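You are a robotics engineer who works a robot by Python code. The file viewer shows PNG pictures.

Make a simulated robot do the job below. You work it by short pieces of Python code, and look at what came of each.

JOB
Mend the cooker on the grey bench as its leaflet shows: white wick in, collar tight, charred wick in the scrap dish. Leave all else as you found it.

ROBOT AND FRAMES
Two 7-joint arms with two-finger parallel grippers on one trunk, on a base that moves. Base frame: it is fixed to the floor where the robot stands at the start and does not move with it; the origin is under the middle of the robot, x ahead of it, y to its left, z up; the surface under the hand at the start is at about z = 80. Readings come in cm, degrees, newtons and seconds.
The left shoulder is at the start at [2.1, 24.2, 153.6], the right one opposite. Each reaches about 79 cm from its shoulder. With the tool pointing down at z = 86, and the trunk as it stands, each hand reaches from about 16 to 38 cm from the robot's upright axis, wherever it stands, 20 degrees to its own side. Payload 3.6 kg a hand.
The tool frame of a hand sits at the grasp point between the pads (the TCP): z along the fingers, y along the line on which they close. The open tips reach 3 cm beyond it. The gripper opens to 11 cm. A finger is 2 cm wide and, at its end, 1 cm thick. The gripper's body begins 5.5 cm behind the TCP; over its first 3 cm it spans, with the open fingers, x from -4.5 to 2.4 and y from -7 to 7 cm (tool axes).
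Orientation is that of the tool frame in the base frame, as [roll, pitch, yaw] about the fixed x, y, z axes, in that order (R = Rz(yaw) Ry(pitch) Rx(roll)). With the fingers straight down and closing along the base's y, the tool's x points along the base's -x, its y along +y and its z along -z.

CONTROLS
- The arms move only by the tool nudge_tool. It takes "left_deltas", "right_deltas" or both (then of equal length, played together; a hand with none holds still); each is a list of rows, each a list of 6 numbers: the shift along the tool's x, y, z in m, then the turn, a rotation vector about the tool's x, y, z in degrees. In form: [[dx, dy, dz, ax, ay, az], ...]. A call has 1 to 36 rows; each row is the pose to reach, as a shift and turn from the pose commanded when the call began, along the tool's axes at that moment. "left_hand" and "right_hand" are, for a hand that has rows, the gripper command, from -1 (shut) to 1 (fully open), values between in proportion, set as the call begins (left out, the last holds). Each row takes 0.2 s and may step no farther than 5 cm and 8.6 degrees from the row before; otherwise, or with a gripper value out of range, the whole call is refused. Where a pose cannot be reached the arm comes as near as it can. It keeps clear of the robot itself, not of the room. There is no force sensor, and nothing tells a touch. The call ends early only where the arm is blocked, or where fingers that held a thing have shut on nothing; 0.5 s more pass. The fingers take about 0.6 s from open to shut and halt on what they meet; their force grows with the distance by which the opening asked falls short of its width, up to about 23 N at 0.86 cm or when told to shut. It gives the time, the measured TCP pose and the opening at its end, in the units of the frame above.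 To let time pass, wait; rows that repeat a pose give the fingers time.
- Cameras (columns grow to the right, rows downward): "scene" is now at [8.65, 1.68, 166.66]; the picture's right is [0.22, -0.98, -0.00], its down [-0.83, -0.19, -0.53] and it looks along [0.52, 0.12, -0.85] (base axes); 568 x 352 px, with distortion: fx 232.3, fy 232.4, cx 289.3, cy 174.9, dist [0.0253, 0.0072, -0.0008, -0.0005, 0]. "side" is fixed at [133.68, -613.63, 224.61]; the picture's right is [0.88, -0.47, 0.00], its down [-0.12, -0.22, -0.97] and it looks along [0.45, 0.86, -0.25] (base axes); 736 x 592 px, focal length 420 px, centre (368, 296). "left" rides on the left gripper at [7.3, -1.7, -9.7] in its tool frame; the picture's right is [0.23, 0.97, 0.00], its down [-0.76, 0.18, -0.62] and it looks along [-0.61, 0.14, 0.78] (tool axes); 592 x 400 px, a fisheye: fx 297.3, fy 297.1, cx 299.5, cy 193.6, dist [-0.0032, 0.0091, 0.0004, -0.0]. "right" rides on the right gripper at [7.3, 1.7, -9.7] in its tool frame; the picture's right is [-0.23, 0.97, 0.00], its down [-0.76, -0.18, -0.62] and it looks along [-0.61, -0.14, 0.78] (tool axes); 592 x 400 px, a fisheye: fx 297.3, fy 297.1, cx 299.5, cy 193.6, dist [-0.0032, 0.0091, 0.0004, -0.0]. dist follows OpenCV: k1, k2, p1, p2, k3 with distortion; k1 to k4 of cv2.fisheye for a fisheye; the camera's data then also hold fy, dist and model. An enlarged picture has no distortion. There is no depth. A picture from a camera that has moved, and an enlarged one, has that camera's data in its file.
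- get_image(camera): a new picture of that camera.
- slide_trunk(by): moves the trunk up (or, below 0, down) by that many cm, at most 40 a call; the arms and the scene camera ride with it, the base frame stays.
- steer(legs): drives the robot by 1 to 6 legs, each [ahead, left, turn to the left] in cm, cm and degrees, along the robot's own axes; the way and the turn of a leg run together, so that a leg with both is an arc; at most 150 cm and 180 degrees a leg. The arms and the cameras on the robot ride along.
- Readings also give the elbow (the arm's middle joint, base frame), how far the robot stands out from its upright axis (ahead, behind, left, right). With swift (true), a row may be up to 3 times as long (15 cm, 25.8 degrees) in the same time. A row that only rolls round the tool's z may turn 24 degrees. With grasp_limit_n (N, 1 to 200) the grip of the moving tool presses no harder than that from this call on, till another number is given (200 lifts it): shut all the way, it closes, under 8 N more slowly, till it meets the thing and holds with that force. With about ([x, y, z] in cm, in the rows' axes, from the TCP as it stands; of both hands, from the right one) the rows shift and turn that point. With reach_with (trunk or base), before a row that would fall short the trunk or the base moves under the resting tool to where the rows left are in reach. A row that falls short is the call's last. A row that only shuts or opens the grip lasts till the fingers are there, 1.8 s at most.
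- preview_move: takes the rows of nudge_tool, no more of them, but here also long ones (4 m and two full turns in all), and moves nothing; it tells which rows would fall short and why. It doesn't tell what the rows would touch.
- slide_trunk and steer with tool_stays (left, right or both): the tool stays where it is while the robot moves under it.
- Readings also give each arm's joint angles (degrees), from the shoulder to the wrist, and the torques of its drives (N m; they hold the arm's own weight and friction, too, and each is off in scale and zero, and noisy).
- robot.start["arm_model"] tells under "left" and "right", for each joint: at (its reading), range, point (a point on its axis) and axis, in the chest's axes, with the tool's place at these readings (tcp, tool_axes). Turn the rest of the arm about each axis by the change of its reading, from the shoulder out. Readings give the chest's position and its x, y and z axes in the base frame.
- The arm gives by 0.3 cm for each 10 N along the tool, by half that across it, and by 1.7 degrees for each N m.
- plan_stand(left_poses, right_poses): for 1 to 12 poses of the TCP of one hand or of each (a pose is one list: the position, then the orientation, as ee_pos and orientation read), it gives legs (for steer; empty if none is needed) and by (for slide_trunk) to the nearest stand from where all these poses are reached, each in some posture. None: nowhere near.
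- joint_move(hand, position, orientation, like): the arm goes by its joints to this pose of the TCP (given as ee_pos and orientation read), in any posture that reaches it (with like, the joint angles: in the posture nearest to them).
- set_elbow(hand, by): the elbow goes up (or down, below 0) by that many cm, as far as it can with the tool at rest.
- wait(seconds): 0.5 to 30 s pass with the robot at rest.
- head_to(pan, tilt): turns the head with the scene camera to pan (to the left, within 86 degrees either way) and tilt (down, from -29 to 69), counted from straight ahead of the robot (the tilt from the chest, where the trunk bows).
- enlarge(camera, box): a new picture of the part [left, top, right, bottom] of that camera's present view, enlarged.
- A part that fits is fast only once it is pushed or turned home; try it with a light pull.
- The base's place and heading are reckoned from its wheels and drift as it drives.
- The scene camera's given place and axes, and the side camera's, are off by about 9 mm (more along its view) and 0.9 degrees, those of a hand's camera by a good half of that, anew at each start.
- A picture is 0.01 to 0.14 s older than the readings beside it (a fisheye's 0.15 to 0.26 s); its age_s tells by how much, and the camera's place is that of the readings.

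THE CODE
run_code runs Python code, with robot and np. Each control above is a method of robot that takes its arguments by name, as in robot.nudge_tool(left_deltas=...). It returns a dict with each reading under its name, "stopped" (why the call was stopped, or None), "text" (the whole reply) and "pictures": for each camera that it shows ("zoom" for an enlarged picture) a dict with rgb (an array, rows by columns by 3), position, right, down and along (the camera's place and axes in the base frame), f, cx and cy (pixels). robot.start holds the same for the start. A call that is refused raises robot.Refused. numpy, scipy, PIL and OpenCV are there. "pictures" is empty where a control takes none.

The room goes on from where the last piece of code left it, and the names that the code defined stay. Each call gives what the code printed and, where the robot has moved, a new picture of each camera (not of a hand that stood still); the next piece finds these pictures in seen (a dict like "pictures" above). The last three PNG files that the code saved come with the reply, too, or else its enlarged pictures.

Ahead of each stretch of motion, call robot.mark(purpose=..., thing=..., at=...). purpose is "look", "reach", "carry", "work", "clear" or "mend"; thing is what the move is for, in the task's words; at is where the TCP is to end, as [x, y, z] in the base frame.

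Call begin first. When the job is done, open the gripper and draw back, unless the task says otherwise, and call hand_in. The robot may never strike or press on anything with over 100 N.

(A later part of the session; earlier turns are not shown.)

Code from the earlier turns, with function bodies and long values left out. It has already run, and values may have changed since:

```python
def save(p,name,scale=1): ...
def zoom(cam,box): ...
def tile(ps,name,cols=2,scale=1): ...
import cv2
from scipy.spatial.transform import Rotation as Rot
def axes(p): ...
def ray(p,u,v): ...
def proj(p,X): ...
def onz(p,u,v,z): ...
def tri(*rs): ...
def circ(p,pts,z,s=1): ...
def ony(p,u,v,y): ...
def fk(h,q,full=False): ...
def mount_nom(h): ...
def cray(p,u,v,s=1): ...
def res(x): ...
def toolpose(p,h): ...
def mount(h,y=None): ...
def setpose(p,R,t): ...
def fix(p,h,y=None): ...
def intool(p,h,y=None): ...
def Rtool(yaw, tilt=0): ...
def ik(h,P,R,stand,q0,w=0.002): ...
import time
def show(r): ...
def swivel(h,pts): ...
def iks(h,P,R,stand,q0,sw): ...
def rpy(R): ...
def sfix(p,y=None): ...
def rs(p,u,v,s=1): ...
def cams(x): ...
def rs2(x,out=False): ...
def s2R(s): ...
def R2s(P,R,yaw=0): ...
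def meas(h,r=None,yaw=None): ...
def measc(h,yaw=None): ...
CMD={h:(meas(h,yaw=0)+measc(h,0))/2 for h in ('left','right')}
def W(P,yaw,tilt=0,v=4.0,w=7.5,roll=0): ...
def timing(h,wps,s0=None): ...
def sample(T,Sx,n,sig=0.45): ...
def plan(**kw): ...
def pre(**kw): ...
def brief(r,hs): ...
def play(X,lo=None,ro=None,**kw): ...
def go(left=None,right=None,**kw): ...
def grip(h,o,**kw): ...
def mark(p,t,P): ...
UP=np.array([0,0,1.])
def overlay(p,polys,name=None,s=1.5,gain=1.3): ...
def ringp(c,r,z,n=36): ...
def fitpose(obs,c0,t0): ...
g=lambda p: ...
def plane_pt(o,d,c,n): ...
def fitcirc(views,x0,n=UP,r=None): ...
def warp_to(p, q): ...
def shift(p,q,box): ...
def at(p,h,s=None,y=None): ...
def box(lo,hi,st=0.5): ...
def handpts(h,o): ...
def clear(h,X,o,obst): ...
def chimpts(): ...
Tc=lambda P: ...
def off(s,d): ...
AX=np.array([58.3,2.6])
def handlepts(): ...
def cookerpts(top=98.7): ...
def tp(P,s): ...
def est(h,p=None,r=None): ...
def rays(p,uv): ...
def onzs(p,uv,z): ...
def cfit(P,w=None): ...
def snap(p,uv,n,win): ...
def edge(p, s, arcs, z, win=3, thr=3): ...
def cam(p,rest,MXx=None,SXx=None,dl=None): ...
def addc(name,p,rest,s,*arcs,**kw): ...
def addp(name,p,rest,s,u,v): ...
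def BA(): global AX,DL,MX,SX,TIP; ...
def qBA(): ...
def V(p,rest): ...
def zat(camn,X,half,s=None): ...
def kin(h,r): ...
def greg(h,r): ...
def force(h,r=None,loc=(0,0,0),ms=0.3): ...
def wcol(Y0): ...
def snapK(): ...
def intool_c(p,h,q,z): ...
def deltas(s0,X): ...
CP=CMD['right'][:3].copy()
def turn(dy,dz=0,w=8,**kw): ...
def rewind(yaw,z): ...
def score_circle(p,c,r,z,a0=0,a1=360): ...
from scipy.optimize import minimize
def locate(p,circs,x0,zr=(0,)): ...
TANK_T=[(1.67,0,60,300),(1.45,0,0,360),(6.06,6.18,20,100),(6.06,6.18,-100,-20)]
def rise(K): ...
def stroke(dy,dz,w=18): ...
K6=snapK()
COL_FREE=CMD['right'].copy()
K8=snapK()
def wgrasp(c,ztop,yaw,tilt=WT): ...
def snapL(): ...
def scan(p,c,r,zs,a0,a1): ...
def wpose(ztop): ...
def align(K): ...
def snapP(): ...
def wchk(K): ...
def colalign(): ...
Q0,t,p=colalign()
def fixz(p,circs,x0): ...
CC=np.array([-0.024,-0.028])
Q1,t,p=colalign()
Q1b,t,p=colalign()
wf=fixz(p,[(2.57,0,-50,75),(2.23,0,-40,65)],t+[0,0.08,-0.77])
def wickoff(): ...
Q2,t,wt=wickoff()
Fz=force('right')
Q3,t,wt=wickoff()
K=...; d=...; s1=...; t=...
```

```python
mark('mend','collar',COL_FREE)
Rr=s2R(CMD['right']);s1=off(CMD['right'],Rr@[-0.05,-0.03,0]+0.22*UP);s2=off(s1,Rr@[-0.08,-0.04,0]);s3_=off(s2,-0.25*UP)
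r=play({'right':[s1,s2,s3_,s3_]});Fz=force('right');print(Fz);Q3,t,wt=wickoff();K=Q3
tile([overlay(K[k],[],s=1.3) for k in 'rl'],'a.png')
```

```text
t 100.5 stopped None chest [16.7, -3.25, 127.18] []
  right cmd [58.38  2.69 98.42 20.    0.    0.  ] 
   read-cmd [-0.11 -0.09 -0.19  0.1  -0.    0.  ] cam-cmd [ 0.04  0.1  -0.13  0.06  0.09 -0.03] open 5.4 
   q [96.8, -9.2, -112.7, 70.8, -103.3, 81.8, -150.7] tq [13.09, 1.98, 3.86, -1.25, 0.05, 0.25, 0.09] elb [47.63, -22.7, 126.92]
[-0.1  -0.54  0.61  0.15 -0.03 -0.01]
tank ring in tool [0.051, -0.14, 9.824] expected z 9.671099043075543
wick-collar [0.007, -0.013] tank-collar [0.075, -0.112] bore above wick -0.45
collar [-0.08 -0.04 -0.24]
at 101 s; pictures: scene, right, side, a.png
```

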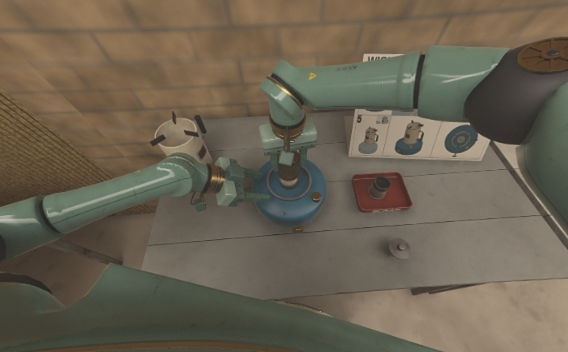

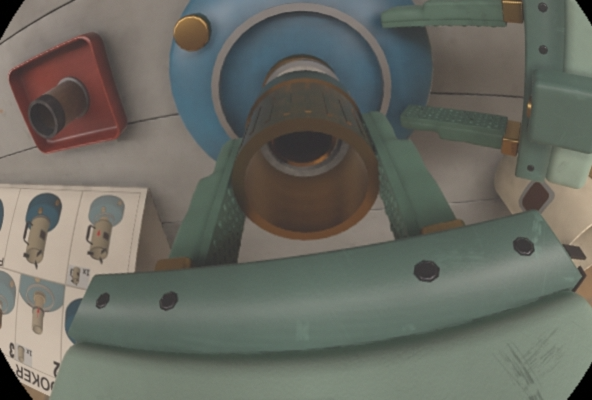

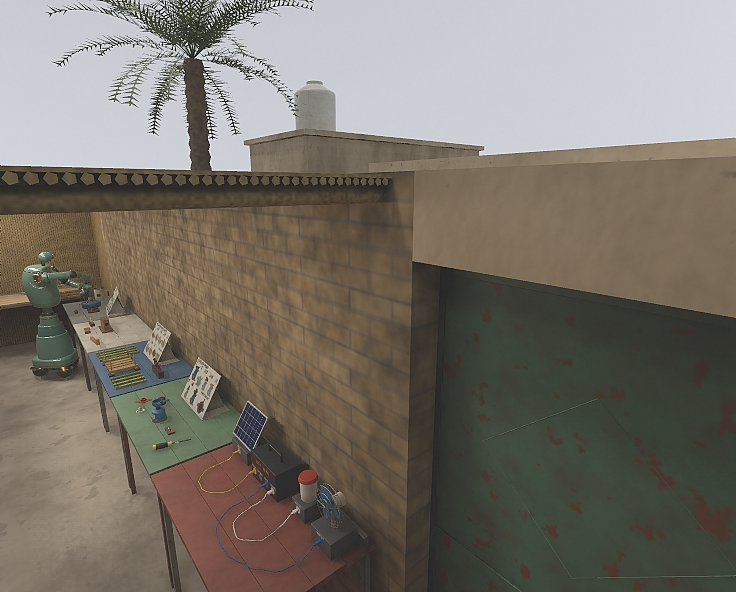

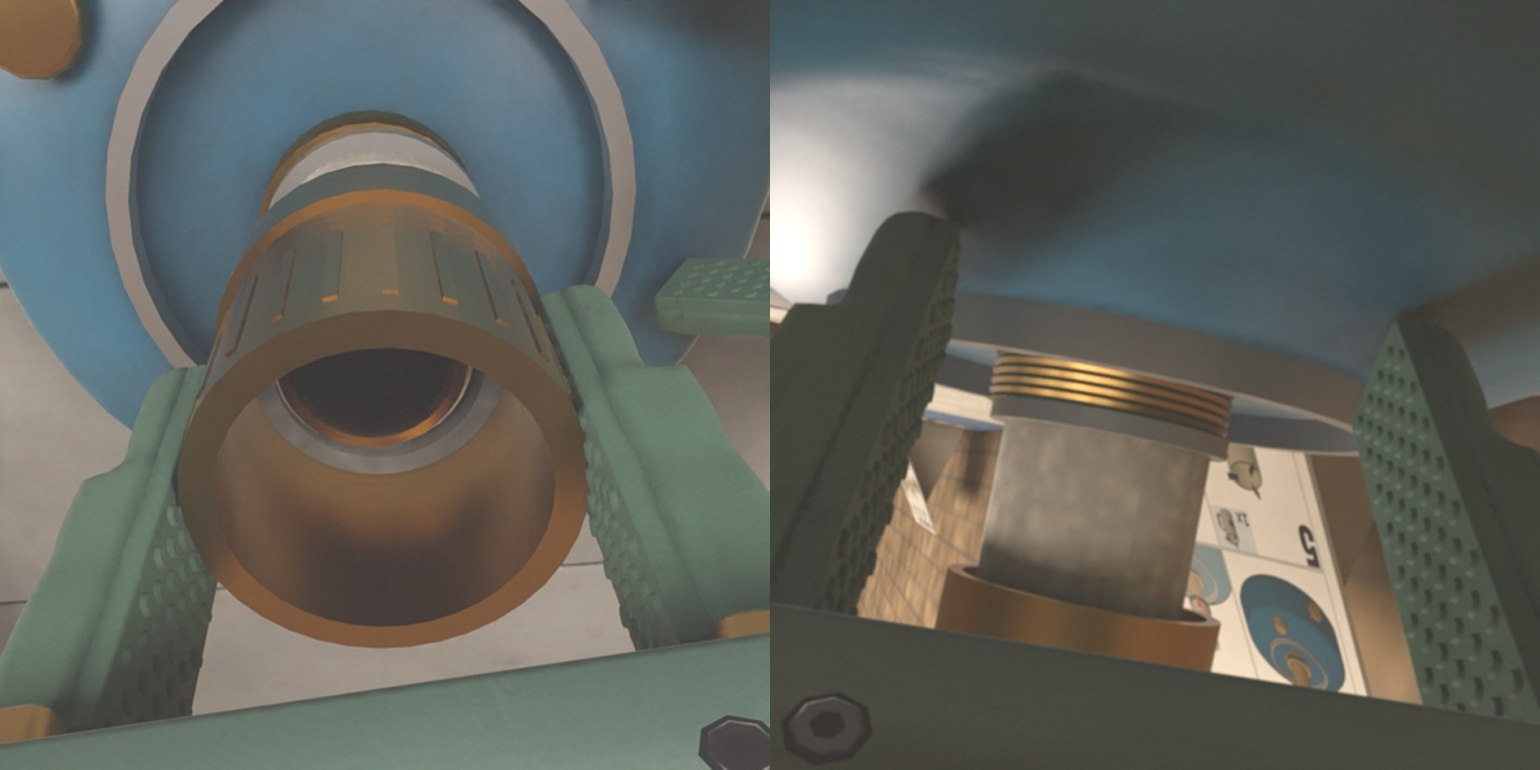

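```python
def reframe(p,R,t):
    if 'bl' not in p:p['bl']=cv2.GaussianBlur(p['rgb'].astype(np.float32),(0,0),1.2)
    return setpose(p,R.T@axes(p),R.T@(p['position']-t))
def pose5(p,circs,x0):
    def f(x):
        q=reframe(p,Rot.from_rotvec([x[3],x[4],0],degrees=True).as_matrix(),x[:3]);return -sum(score_circle(q,[0,0],r,dz,a0,a1)*np.sqrt((a1-a0)/180) for r,dz,a0,a1 in circs)
    ms=[minimize(f,st,method='Nelder-Mead',options=dict(initial_simplex=st+np.r_[np.zeros((1,5)),np.diag([.03,.03,.03,.4,.4])],xatol=.003,fatol=1e-4)) for st in (np.array(x0,float)+[0.02*k,0,0,0,-0.7*k] for k in (-1,0,1,2))]
    return min(ms,key=lambda m:m.fun).x
COLC=[(2.78,0,0,360),(2.3,0,0,360),(2.96,4.33,-45,70),(2.96,5.89,-30,55)]
for k in (K8,Q2,Q3): print(np.round(pose5(intool(k['r'],'right'),COLC,[-.02,-.03,-.23,0,0]),3).tolist())
```

```text
[0.008, -0.019, -0.272, 0.158, -0.297]
[0.005, -0.019, -0.268, 0.145, -0.256]
[0.048, -0.018, -0.282, 0.155, -1.754]
at 101 s; pictures: none, as the robot has not moved
```

```python
s0=CMD['right'];R0=s2R(s0);R1=R0@Rot.from_rotvec([0,1.5,0],degrees=True).as_matrix()
piv=np.array([-0.07,-0.03,4.0]);P1_=s0[:3]+R0@piv-R1@piv+R0@[0.09,-0.10,0]
s1=R2s(P1_-1.0*UP,R1,20);s2=s1.copy();s2[2]=95.3;print(s1)
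mark('carry','collar',COL_FREE)
r=go(right=[(s1,0.6,7),(s2,0.8,7),0.7]);print(force('right'))
def colstate(x0=(0.04,-.02,-.28,0.15,-1.5)):
    K=snapK();p=intool(K['r'],'right');c=pose5(p,COLC[:1]+COLC[2:],x0)
    b=locate(p,TANK_T,[0,0,K['est'][2]-94.76],np.arange(-.24,.25,.08))
    print('collar',np.round(c,3).tolist(),'tube',np.round(b,3).tolist());return K,c,b
Q4,c,b=colstate()
tile([overlay(Q4[k],[],s=1.3) for k in 'rl'],'a.png')
```

```text
[58.43  2.6  97.42 20.   -1.5  -0.  ]
t 102.1 stopped None chest [16.7, -3.25, 127.18] []
  right cmd [58.43  2.6  95.3  20.   -1.5  -0.  ] 
   read-cmd [-0.13 -0.13 -0.04  0.3   0.2   0.2 ] cam-cmd [-0.09 -0.08 -0.12  0.12  0.22  0.22] open 5.4 
   q [93.0, -10.3, -114.4, 67.1, -103.4, 80.3, -152.3] tq [13.27, 1.51, 3.61, -1.04, 0.01, 0.23, 0.11] elb [47.49, -21.67, 125.33]
[-0.34 -0.62  0.56  0.16 -0.15 -0.04]
collar [0.038, -0.02, -0.27, 0.172, -1.702] tube [-0.142, 0.096, 0.811]
at 102 s; pictures: scene, right, side, a.png
```

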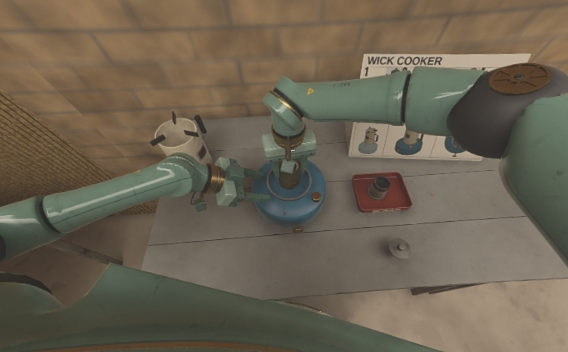

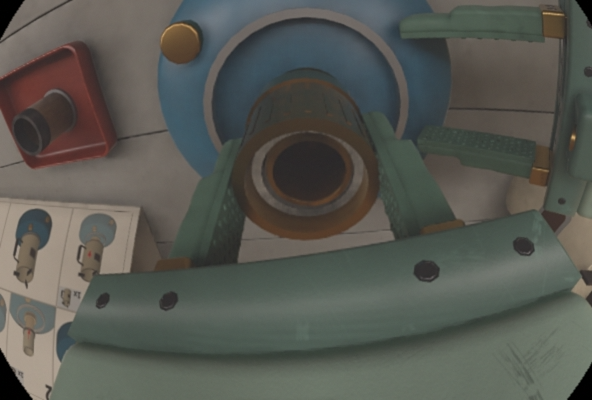

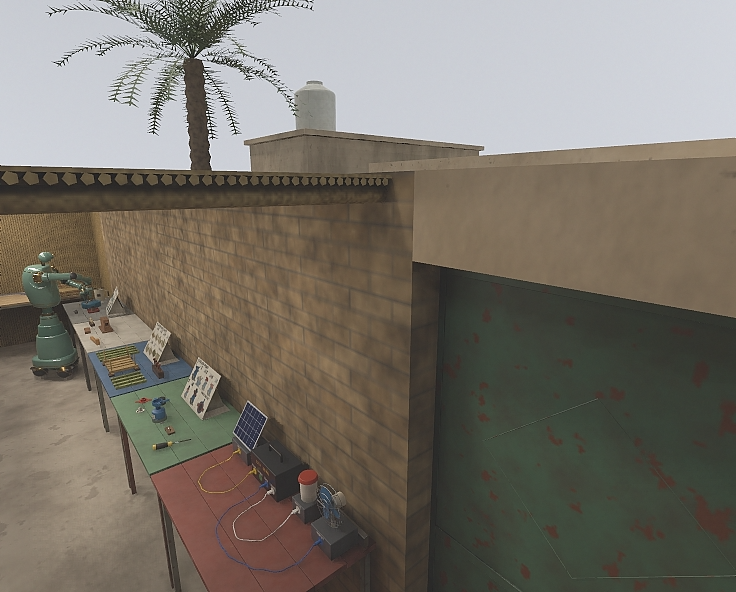

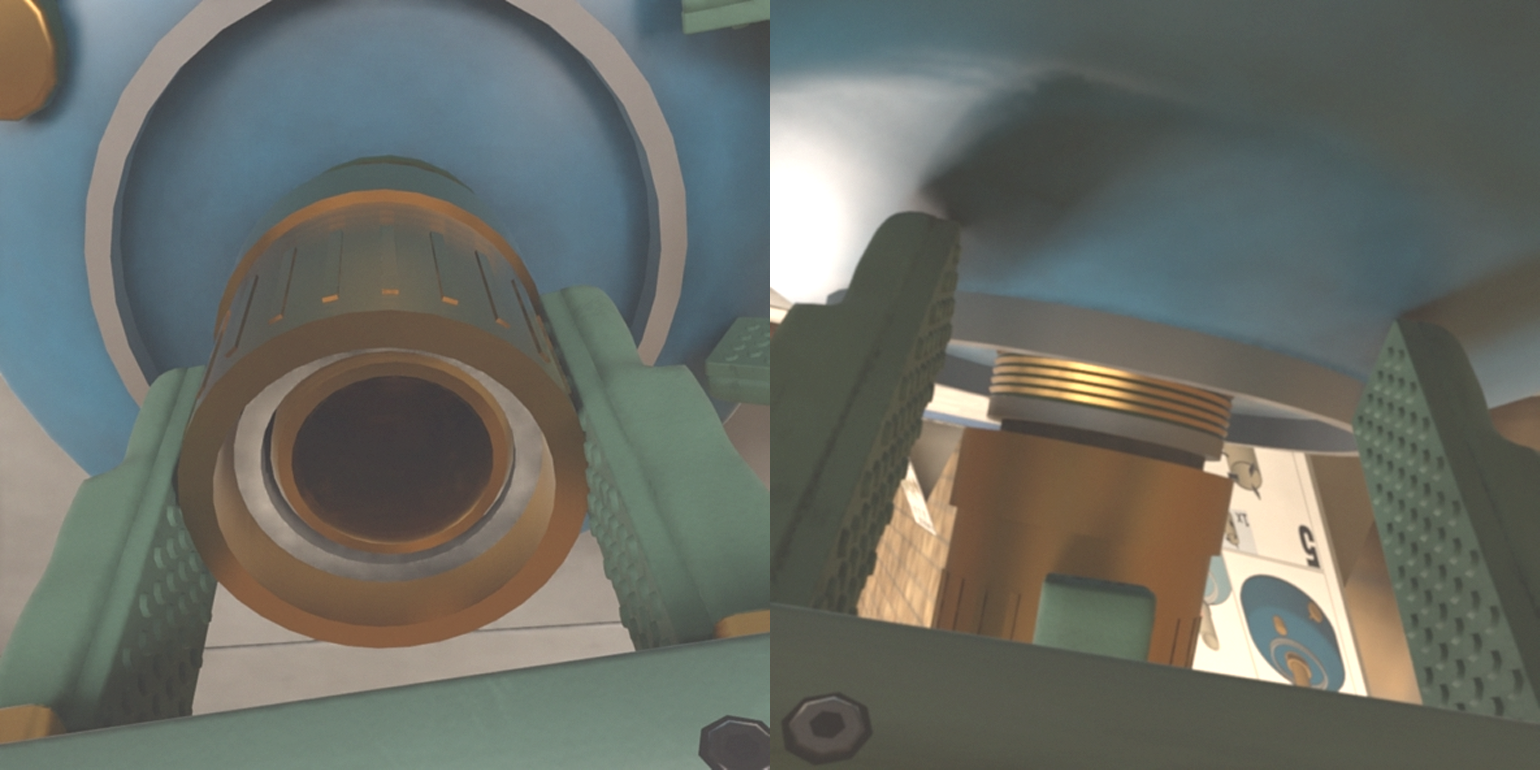

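```python
def colstate(K=None,x0=(0.04,-.02,-.28,0.15,-1.2)):
    K=K or snapK();p=intool(K['r'],'right');c=pose5(p,[(2.78,0,-130,150)]+COLC[2:],x0) if K['est'][2]<94.3 else pose5(p,COLC,x0)
    q=reframe(p,Rot.from_rotvec([c[3],c[4],0],degrees=True).as_matrix(),c[:3]);z=K['est'][2]-94.76-c[2]
    b=locate(q,TANK_T,[0,0,z],np.arange(-.24,.25,.08));b5=pose5(q,TANK_T,np.r_[b,0,0.3]);w=fixz(q,[(2.23,0,80,290),(1.85,0,80,290)],b)
    print('collar in tool',np.round(c,3).tolist(),'tube in collar',np.round(b,3).tolist(),np.round(b5,3).tolist(),'wick',np.round(w,3).tolist());return K,c,b,w
Q4,c,b,w=colstate(Q4)
s1=off(CMD['right'],s2R(CMD['right'])@np.r_[b[:2]*0.85,0]-0.15*UP);r=play({'right':[s1,s1]});Q5,c,b,w=colstate()
K=Q5
if np.linalg.norm(b[:2])<0.07:
    s1=off(CMD['right'],s2R(CMD['right'])@np.r_[b[:2],0]-0.2*UP);s2=s1.copy();s2[2]=94.55
    r=go(right=[(s1,0.25,7),(s2,0.3,7)]);print(force('right'));K,c,b,w=colstate()
tile([overlay(K[k],[],s=1.3) for k in 'rl'],'a.png')
```

```text
collar in tool [0.053, -0.015, -0.285, 0.256, -1.826] tube in collar [0.043, 0.072, 0.644] [0.12, 0.199, 0.602, 0.631, -1.494] wick [0.246, 0.149]
t 102.5 stopped None chest [16.7, -3.25, 127.18] []
  right cmd [58.38  2.64 95.15 20.   -1.5  -0.  ] 
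   read-cmd [-0.13 -0.05 -0.1   0.3   0.2   0.2 ] cam-cmd [-0.05 -0.11 -0.1   0.16  0.19  0.18] open 5.4 
   q [92.8, -10.5, -114.5, 66.8, -103.4, 80.2, -152.2] tq [13.28, 0.79, 3.55, -1.24, 0.03, 0.25, 0.1] elb [47.58, -21.85, 124.97]
collar in tool [0.052, -0.017, -0.286, 0.148, -1.77] tube in collar [-0.046, 0.091, 0.753] [-0.071, 0.089, 0.78, -0.039, 0.317] wick [-0.06, 0.023]
at 103 s; pictures: scene, side, a.png
```

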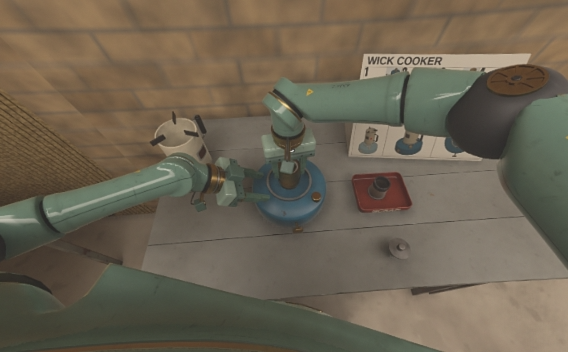

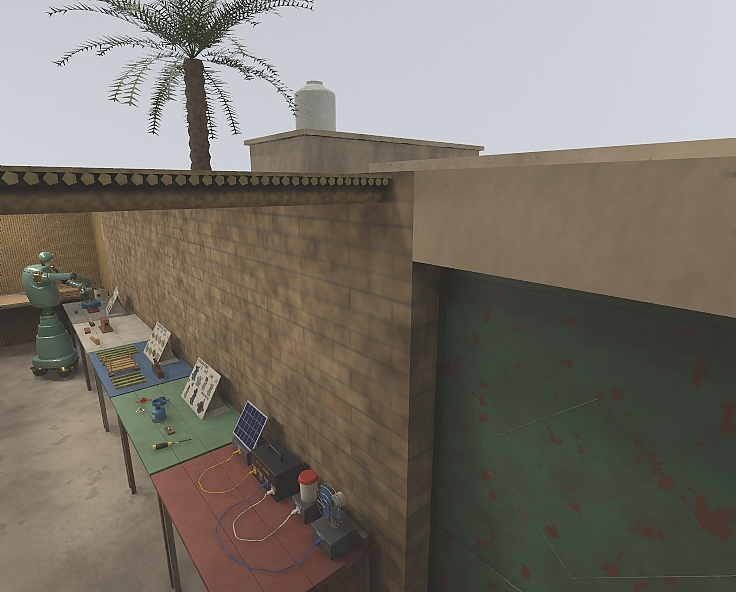

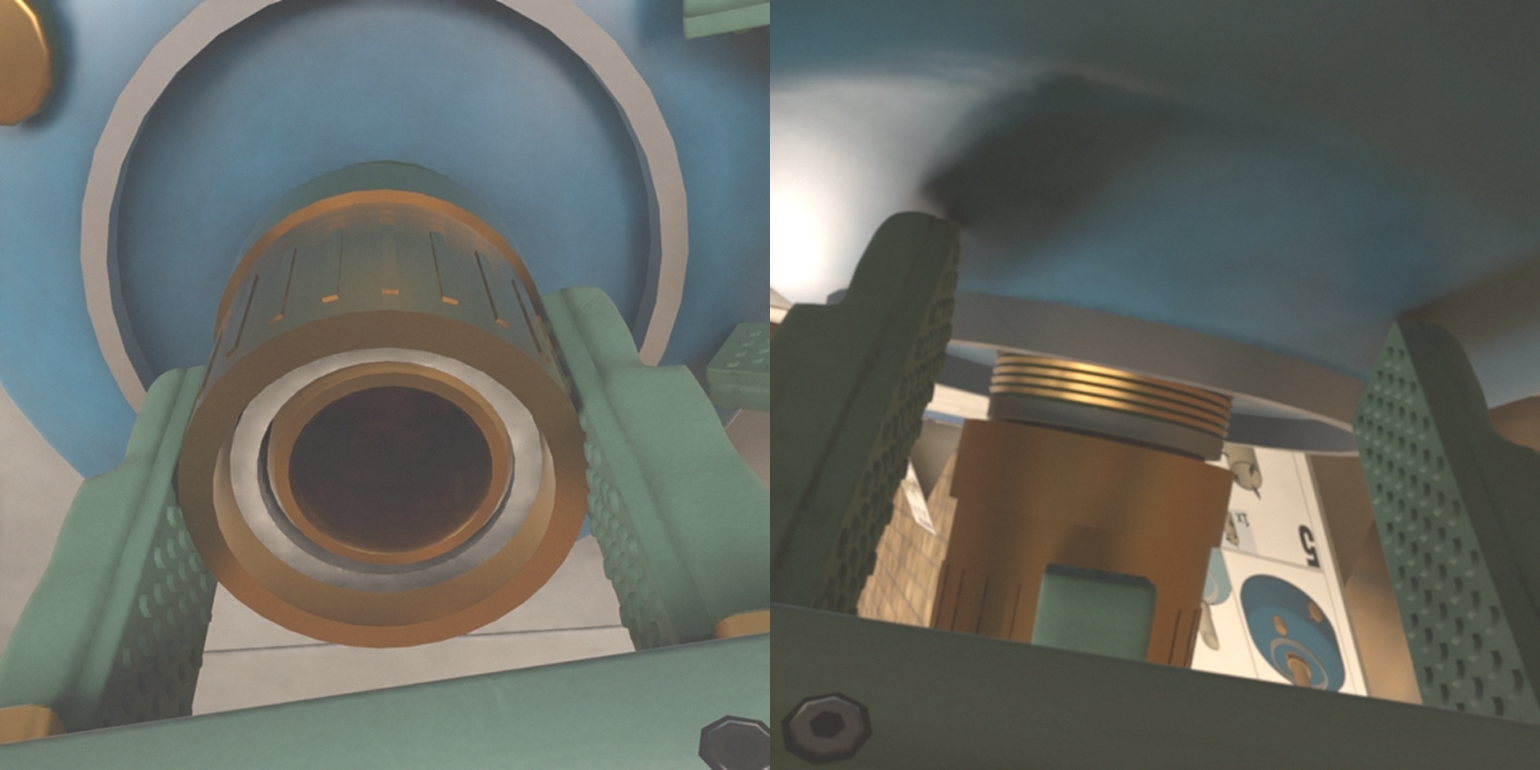

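```python
eL=est('left');zq=zoom('left',[225,125,345,225]);p=at(zq,'left',eL)
def rect(p,c,z0,z1,w=3.6,k=140,gain=1.7):
    d=np.r_[c[:2],0]-np.r_[p['position'][:2],0];d/=np.linalg.norm(d);lat=np.array([d[1],-d[0],0])
    a,z=np.meshgrid(np.arange(-w*k,w*k+1)/k,z1-np.arange(int((z1-z0)*k))/k)
    uv=proj(p,np.r_[c[:2],0]+a.reshape(-1,1)*lat+z.reshape(-1,1)*UP).astype(np.float32).reshape(*a.shape,2)
    return {'rgb':np.clip(cv2.remap(p['rgb'],uv[...,0],uv[...,1],cv2.INTER_CUBIC)*gain,0,255).astype(np.uint8)},lat
im,lat=rect(p,AX,88,92);print(lat)
im6,_=rect(at(K6['l'],'left',est('left',K6['l'],K6['log'])),AX,88,92)
tile([im,im6],'a.png',1)
```

```text
[-0.87 -0.49  0.  ]
at 103 s; pictures: a.png
```

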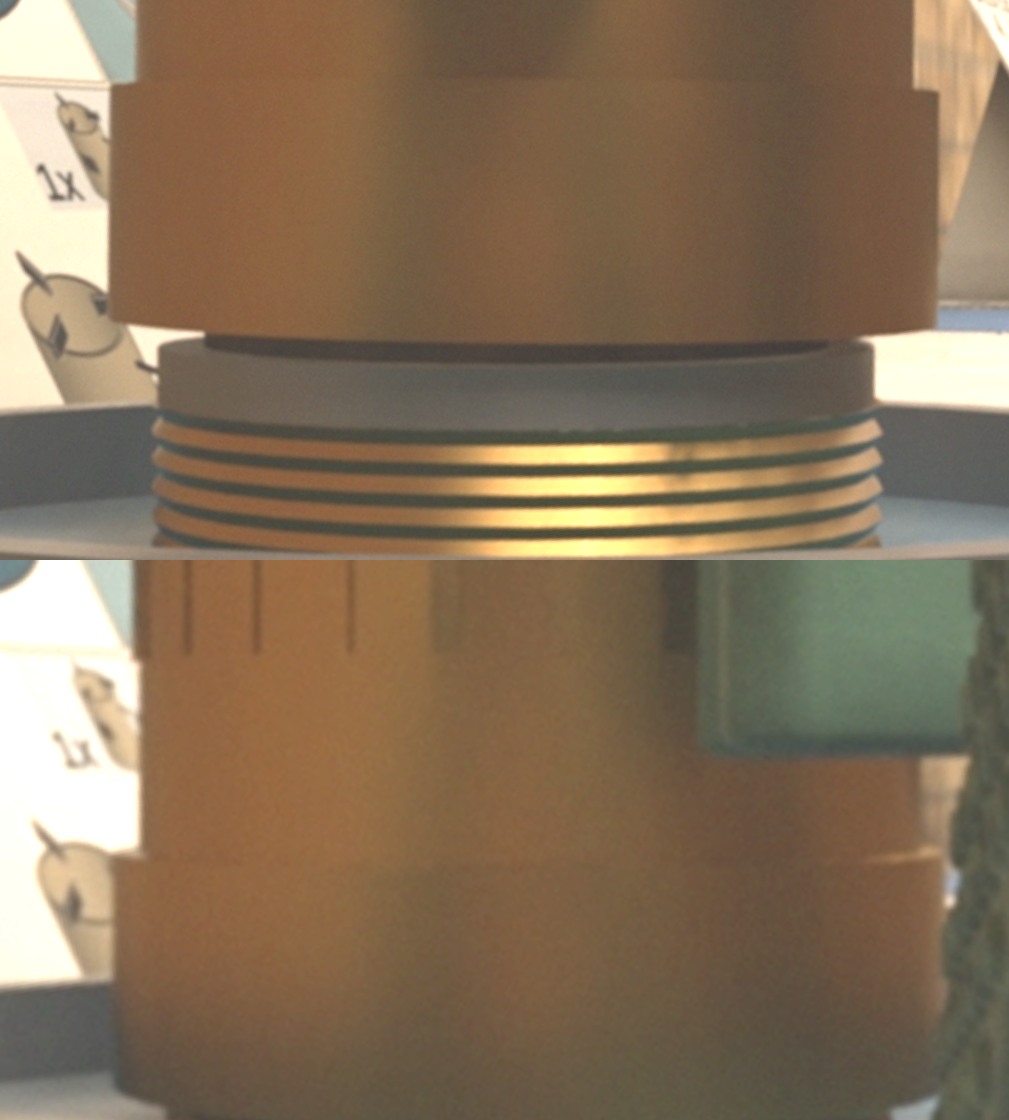

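```python
s1=off(CMD['right'],[0.0,0.09,-0.05]);s2=s1.copy();s2[2]=94.45
r=go(right=[(s1,0.12,7),(s2,0.3,7)]);Fz=force('right');print(Fz);K,c,b,w=colstate()
if Fz[2]>-3:
    s2=CMD['right'].copy();s2[2]=93.9;r=go(right=[(s2,0.25,7)]);print(force('right'));K,c,b,w=colstate()
Q6=K
def sideview(): return rect(at(zoom('left',[225,125,345,225]),'left',eL),AX,88,92)[0]
tile([overlay(K[k],[],s=1.3) for k in 'rl'],'a.png');tile([sideview(),im6],'b.png',1)
```

```text
t 103.9 stopped None chest [16.69, -3.25, 127.18] []
  right cmd [58.38  2.73 94.45 20.   -1.5  -0.  ] 
   read-cmd [ 0.07 -0.11 -0.12  0.3   0.2   0.2 ] cam-cmd [ 0.04 -0.03  0.02  0.06  0.17  0.13] open 5.4 
   q [91.9, -11.0, -114.9, 65.6, -103.5, 79.8, -152.5] tq [13.31, 0.47, 3.45, -1.46, 0.1, 0.36, 0.09] elb [47.34, -21.29, 124.72]
[ 1.06  1.05  0.26 -0.24  0.23 -0.01]
collar in tool [-0.008, -0.033, -0.259, -0.116, -1.083] tube in collar [-0.02, -0.069, 0.025] [0.009, -0.049, -0.001, 0.225, -0.347] wick [-0.01, -0.078]
t 104.9 stopped None chest [16.66, -3.3, 127.2] []
  right cmd [58.38  2.73 93.9  20.   -1.5  -0.  ] 
   read-cmd [-0.04 -0.22  0.18  0.2   0.2   0.1 ] cam-cmd [-0.12 -0.04  0.21 -0.    0.08  0.12] open 5.4 
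   q [91.4, -11.2, -115.1, 65.2, -103.7, 79.5, -152.5] tq [10.96, -0.84, 3.01, -0.83, 0.27, -0.17, 0.1] elb [46.91, -21.41, 124.38]
[ 1.16  4.44 -5.81 -0.14  0.19 -0.02]
collar in tool [0.02, -0.025, -0.256, 0.01, -1.169] tube in collar [-0.006, -0.004, -0.381] [0.019, -0.003, -0.401, -0.006, -0.29] wick [-0.024, -0.009]
at 105 s; pictures: scene, right, side, a.png, b.png
```

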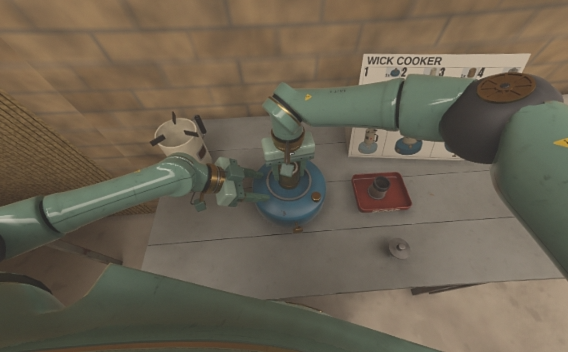

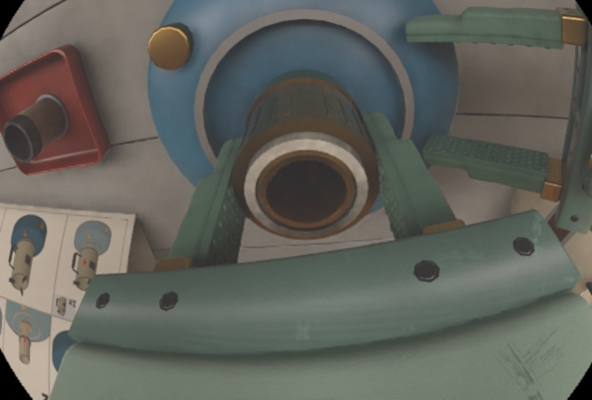

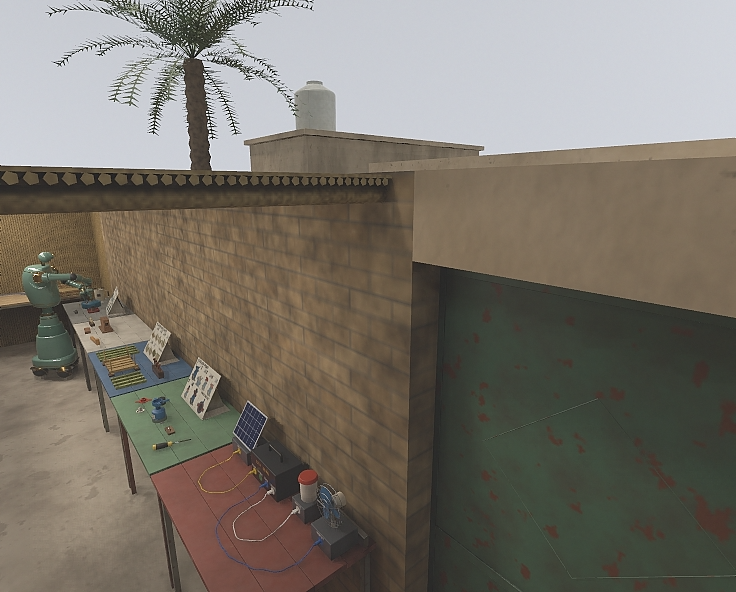

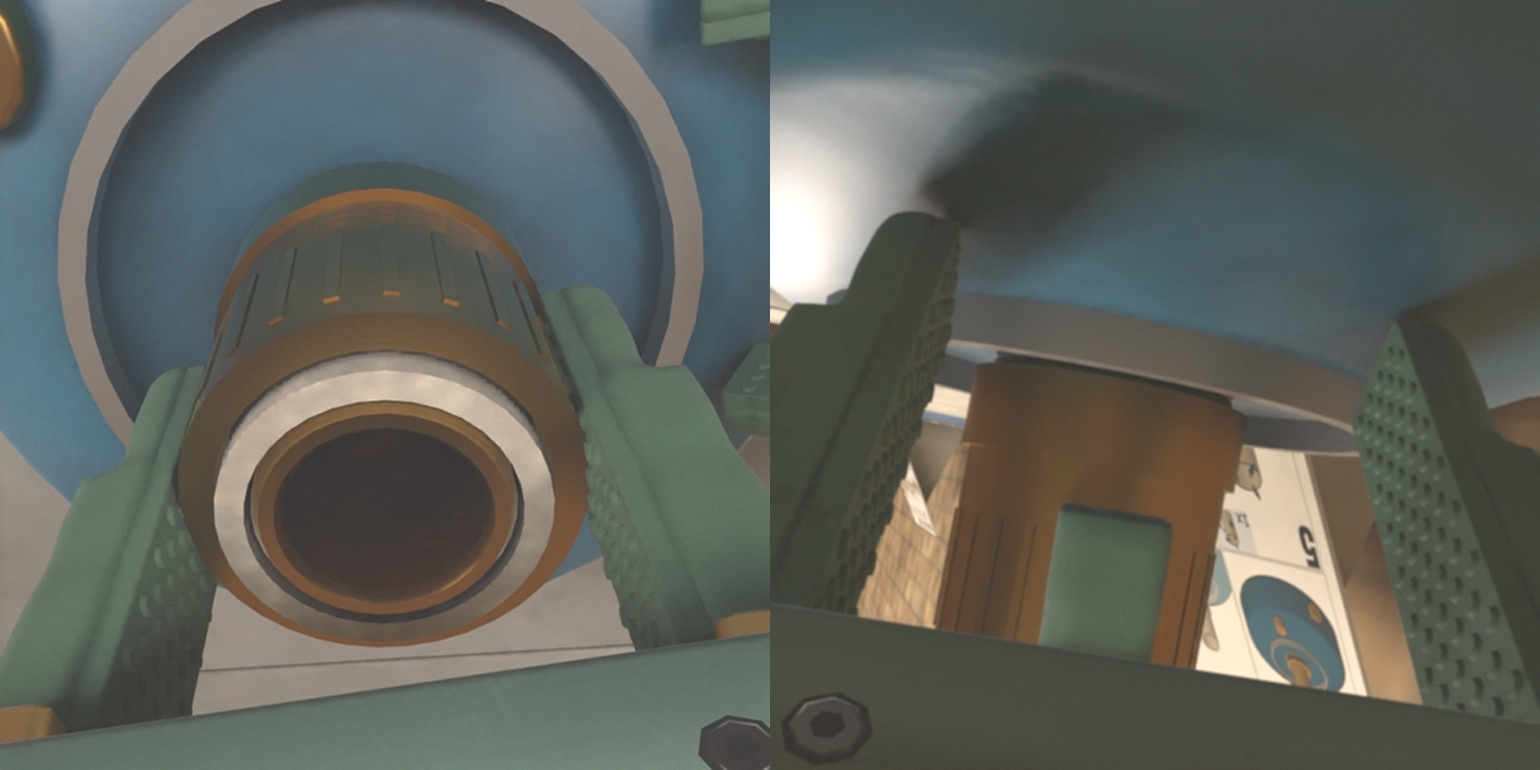

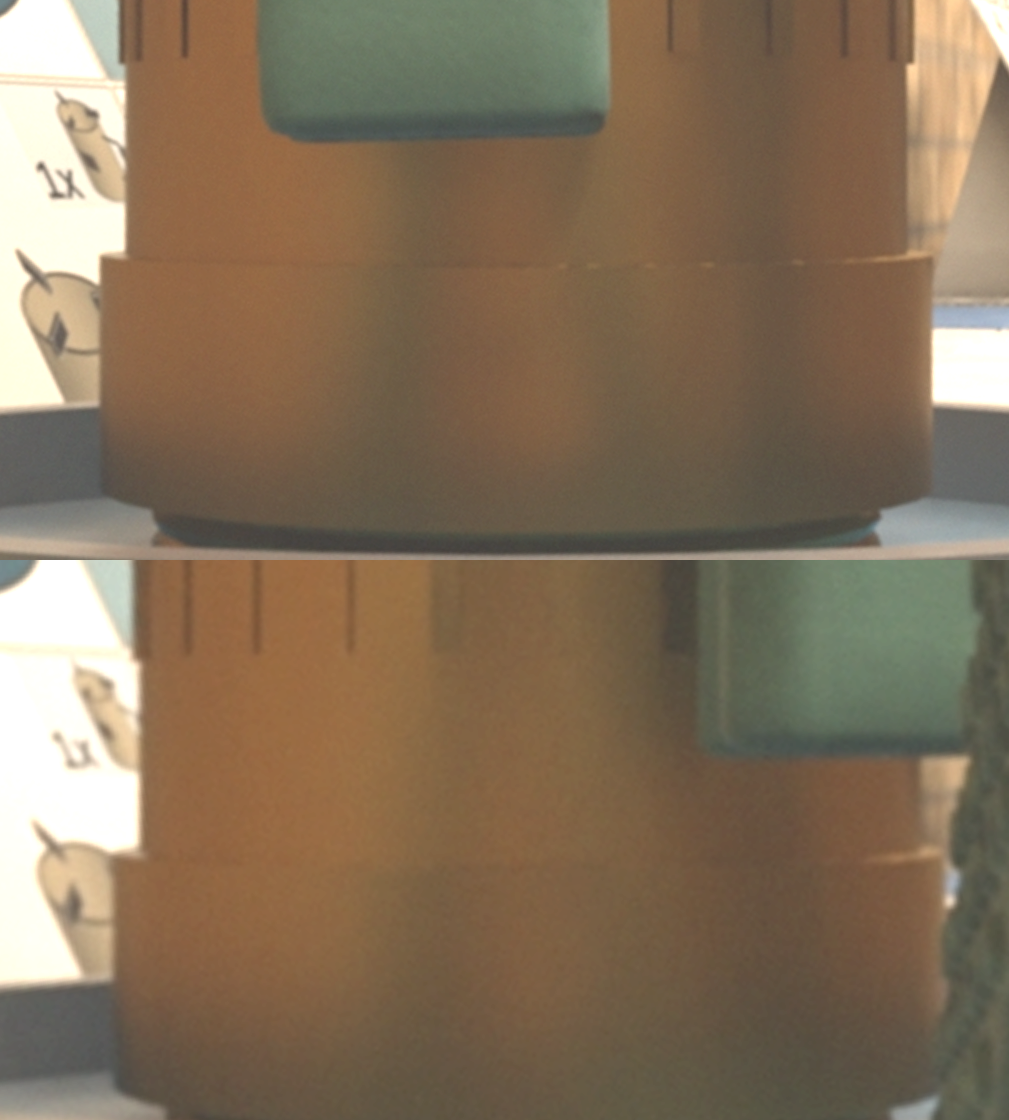

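```python
mark('work','collar',np.r_[CP[:2],93.9])
r=go(right=[W(np.r_[CP[:2],93.92],-28,0,w=7.5)]);print(force('right',ms=1));T1=snapK();print(rise(T1))
r=turn(-272,-0.1,18);T2=snapK();print(rise(T2))
tile([overlay(T2[k],[],s=1.3) for k in 'rl'],'a.png')
```

```text
t 106.9 stopped None chest [16.68, -3.26, 127.19] []
  right cmd [ 58.36   2.61  93.92 -28.     0.     0.  ] 
   read-cmd [-0.04 -0.12  0.13  0.3  -0.1  -0.1 ] cam-cmd [-0.06 -0.05  0.11  0.2  -0.13 -0.04] open 5.39 
   q [90.3, -9.9, -113.1, 67.0, -107.7, 80.2, -103.2] tq [11.73, 0.42, 3.49, -0.73, 0.32, 0.22, 0.12] elb [47.54, -21.89, 123.69]
[ 0.49  1.51 -2.31  0.02  0.29 -0.05]
('collar', [-0.028, -0.025, -0.244], 'tube', [-0.022, -0.02, -0.674], 'tube above collar', np.float64(0.43))
t 110.8 stopped None chest [16.71, -3.26, 127.14] []
  right cmd [  58.36    2.61   93.82 -300.      0.      0.  ] 
   read-cmd [-0.19 -0.05 -0.04  0.   -0.1  -0.2 ] cam-cmd [-0.09 -0.    0.   -0.16 -0.15 -0.  ] open 5.39 
   q [72.0, -6.9, -86.0, 67.0, -146.8, 105.8, 155.5] tq [12.23, -1.96, 3.51, 1.68, 0.15, 0.46, 0.13] elb [45.15, -23.39, 115.4]
FL [  5.44  -5.67 -18.77  -0.6   -0.18  -0.23] FR [-0.89  1.04  0.32 -0.27 -0.02 -0.06]
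('collar', [-0.022, -0.023, -0.257], 'tube', [-0.025, -0.017, -0.841], 'tube above collar', np.float64(0.584))
at 111 s; pictures: scene, right, side, a.png
```

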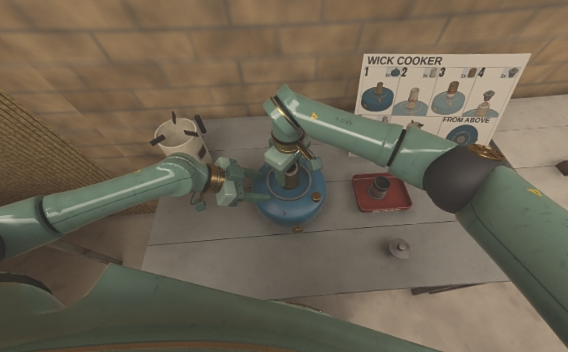

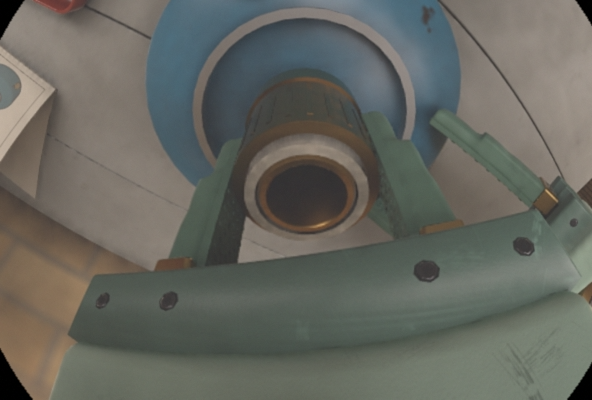

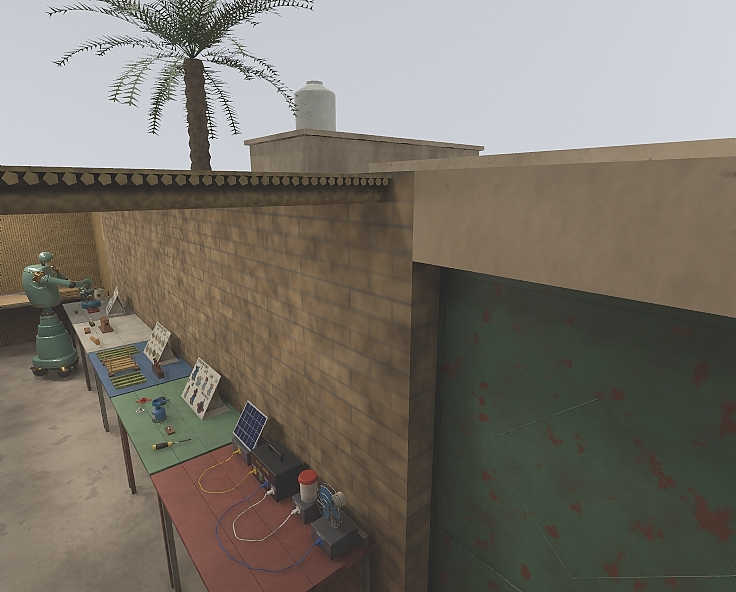

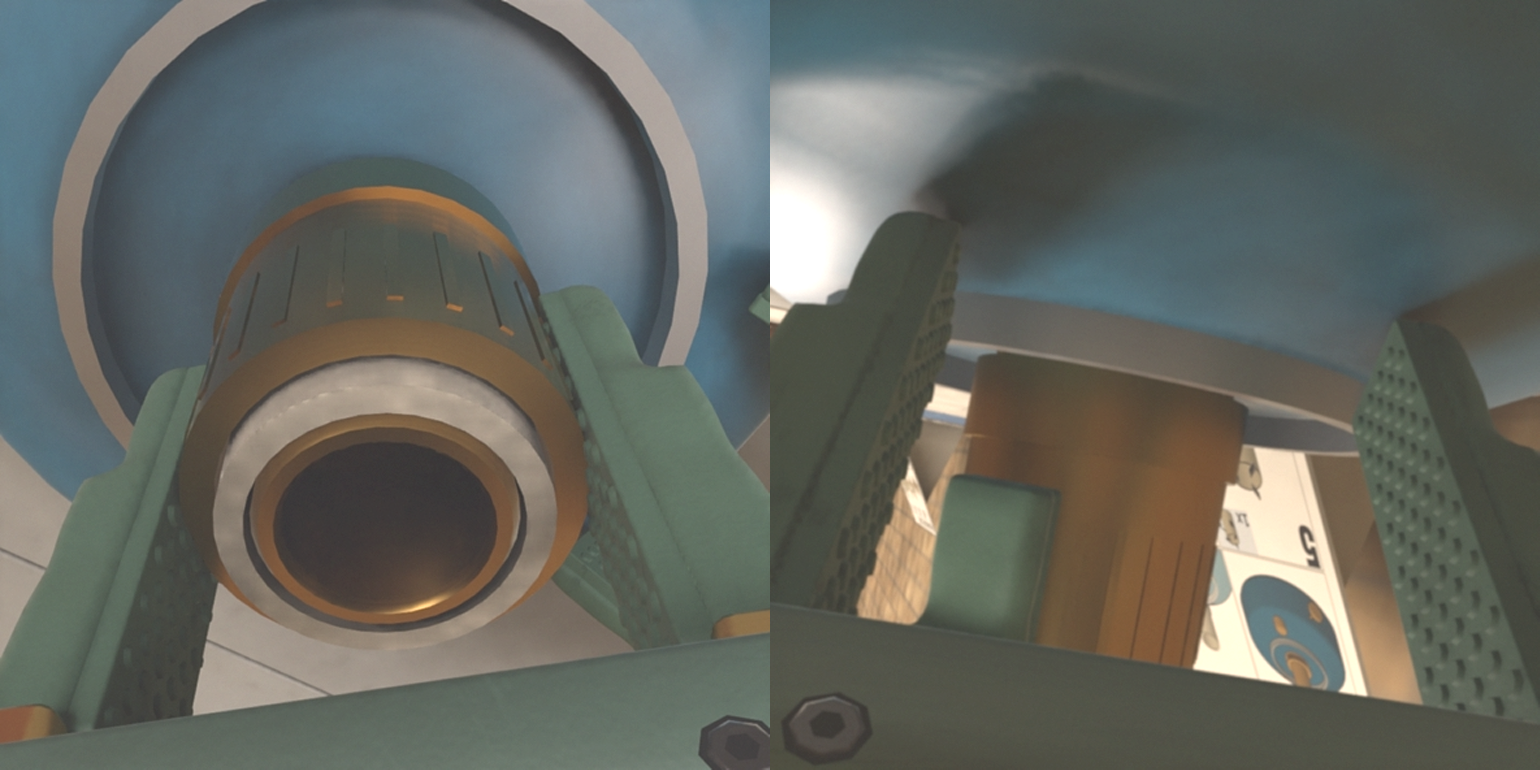

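```python
mark('work','collar',np.r_[CP[:2],93.6])
r=rewind(15,93.78);r=stroke(-310,-0.2);T3=snapK();print(rise(T3))
d=rise(T3)[-1];assert 0.73<d<0.78
r=rewind(15,93.62);r=stroke(-215,-0.13);T4=snapK();print(rise(T4))
tile([overlay(k['r'],[],s=1.3) for k in (T3,T4)],'a.png')
```

```text
t 114.5 stopped None chest [16.54, -3.27, 127.4] []
  right cmd [58.36  2.61 93.78 15.    0.    0.  ] 
   read-cmd [-0.14 -0.09 -0.19  0.3   0.    0.2 ] cam-cmd [-0.04  0.02 -0.13  0.3   0.06  0.06] open 6.98 
   q [92.1, -11.0, -116.8, 66.8, -102.9, 76.4, -145.1] tq [13.34, 1.41, 3.38, -1.13, -0.02, 0.28, 0.1] elb [47.23, -21.51, 124.71]
t 115.5 stopped None chest [16.55, -3.28, 127.41] []
  right cmd [58.36  2.61 93.78 15.    0.    0.  ] 
   read-cmd [-0.12 -0.04 -0.14  0.1   0.2  -0.1 ] cam-cmd [-0.08 -0.07 -0.17  0.17  0.15  0.09] open 5.56 
   q [92.1, -11.1, -116.9, 66.6, -102.9, 76.4, -145.1] tq [12.74, 0.64, 3.54, -0.84, 0.34, 0.32, 0.1] elb [47.23, -21.51, 124.71]
t 119.7 stopped None chest [16.58, -3.12, 127.24] []
  right cmd [  58.36    2.61   93.58 -295.      0.      0.  ] 
   read-cmd [-0.    0.11 -0.09 -0.3  -0.    0.  ] cam-cmd [-0.01  0.01 -0.03 -0.43  0.04  0.06] open 5.56 
   q [72.5, -6.9, -87.6, 66.5, -144.7, 103.7, 151.8] tq [12.72, -0.28, 3.46, 0.7, -0.33, 0.76, 0.11] elb [45.39, -23.29, 115.84]
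FL [  5.34  -5.45 -18.92  -0.62  -0.2   -0.24] FR [ 0.77 -1.34  1.32 -0.64  0.11 -0.04]
('collar', [0.042, -0.021, -0.455], 'tube', [0.041, -0.021, -1.202], 'tube above collar', np.float64(0.747))
t 123.2 stopped None chest [16.58, -3.16, 127.23] []
  right cmd [58.36  2.61 93.62 15.    0.    0.  ] 
   read-cmd [-0.23 -0.14 -0.17  0.3   0.2   0.  ] cam-cmd [-0.14 -0.01 -0.1   0.23  0.17  0.07] open 6.95 
   q [92.5, -11.0, -117.4, 67.3, -102.5, 75.8, -144.5] tq [13.46, 1.44, 3.34, -1.31, -0.02, 0.28, 0.09] elb [47.28, -21.52, 124.56]
t 124.2 stopped None chest [16.59, -3.17, 127.24] []
  right cmd [58.36  2.61 93.62 15.    0.    0.  ] 
   read-cmd [-0.17 -0.09 -0.03  0.3   0.2   0.  ] cam-cmd [-0.08  0.02 -0.09  0.2   0.2   0.06] open 5.47 
   q [92.5, -11.1, -117.4, 67.1, -102.5, 75.8, -144.6] tq [12.76, 1.03, 3.49, -0.79, 0.29, 0.21, 0.03] elb [47.28, -21.52, 124.56]
t 127.4 stopped None chest [16.57, -3.17, 127.27] []
  right cmd [  58.36    2.61   93.49 -200.      0.      0.  ] 
   read-cmd [-0.09 -0.13 -0.1   0.1   0.1  -0.  ] cam-cmd [-0.03  0.02  0.04 -0.07  0.04 -0.02] open 5.47 
   q [81.1, -7.5, -100.6, 66.5, -126.2, 91.7, 64.2] tq [12.59, -0.37, 3.84, 0.29, 0.08, 0.36, 0.11] elb [46.64, -23.47, 119.63]
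FL [  5.25  -4.96 -18.68  -0.69  -0.22  -0.25] FR [-0.17  0.28  0.17 -0.09  0.01 -0.04]
('collar', [-0.038, -0.024, -0.373], 'tube', [-0.032, -0.021, -1.253], 'tube above collar', np.float64(0.88))
at 127 s; pictures: scene, right, side, a.png
```

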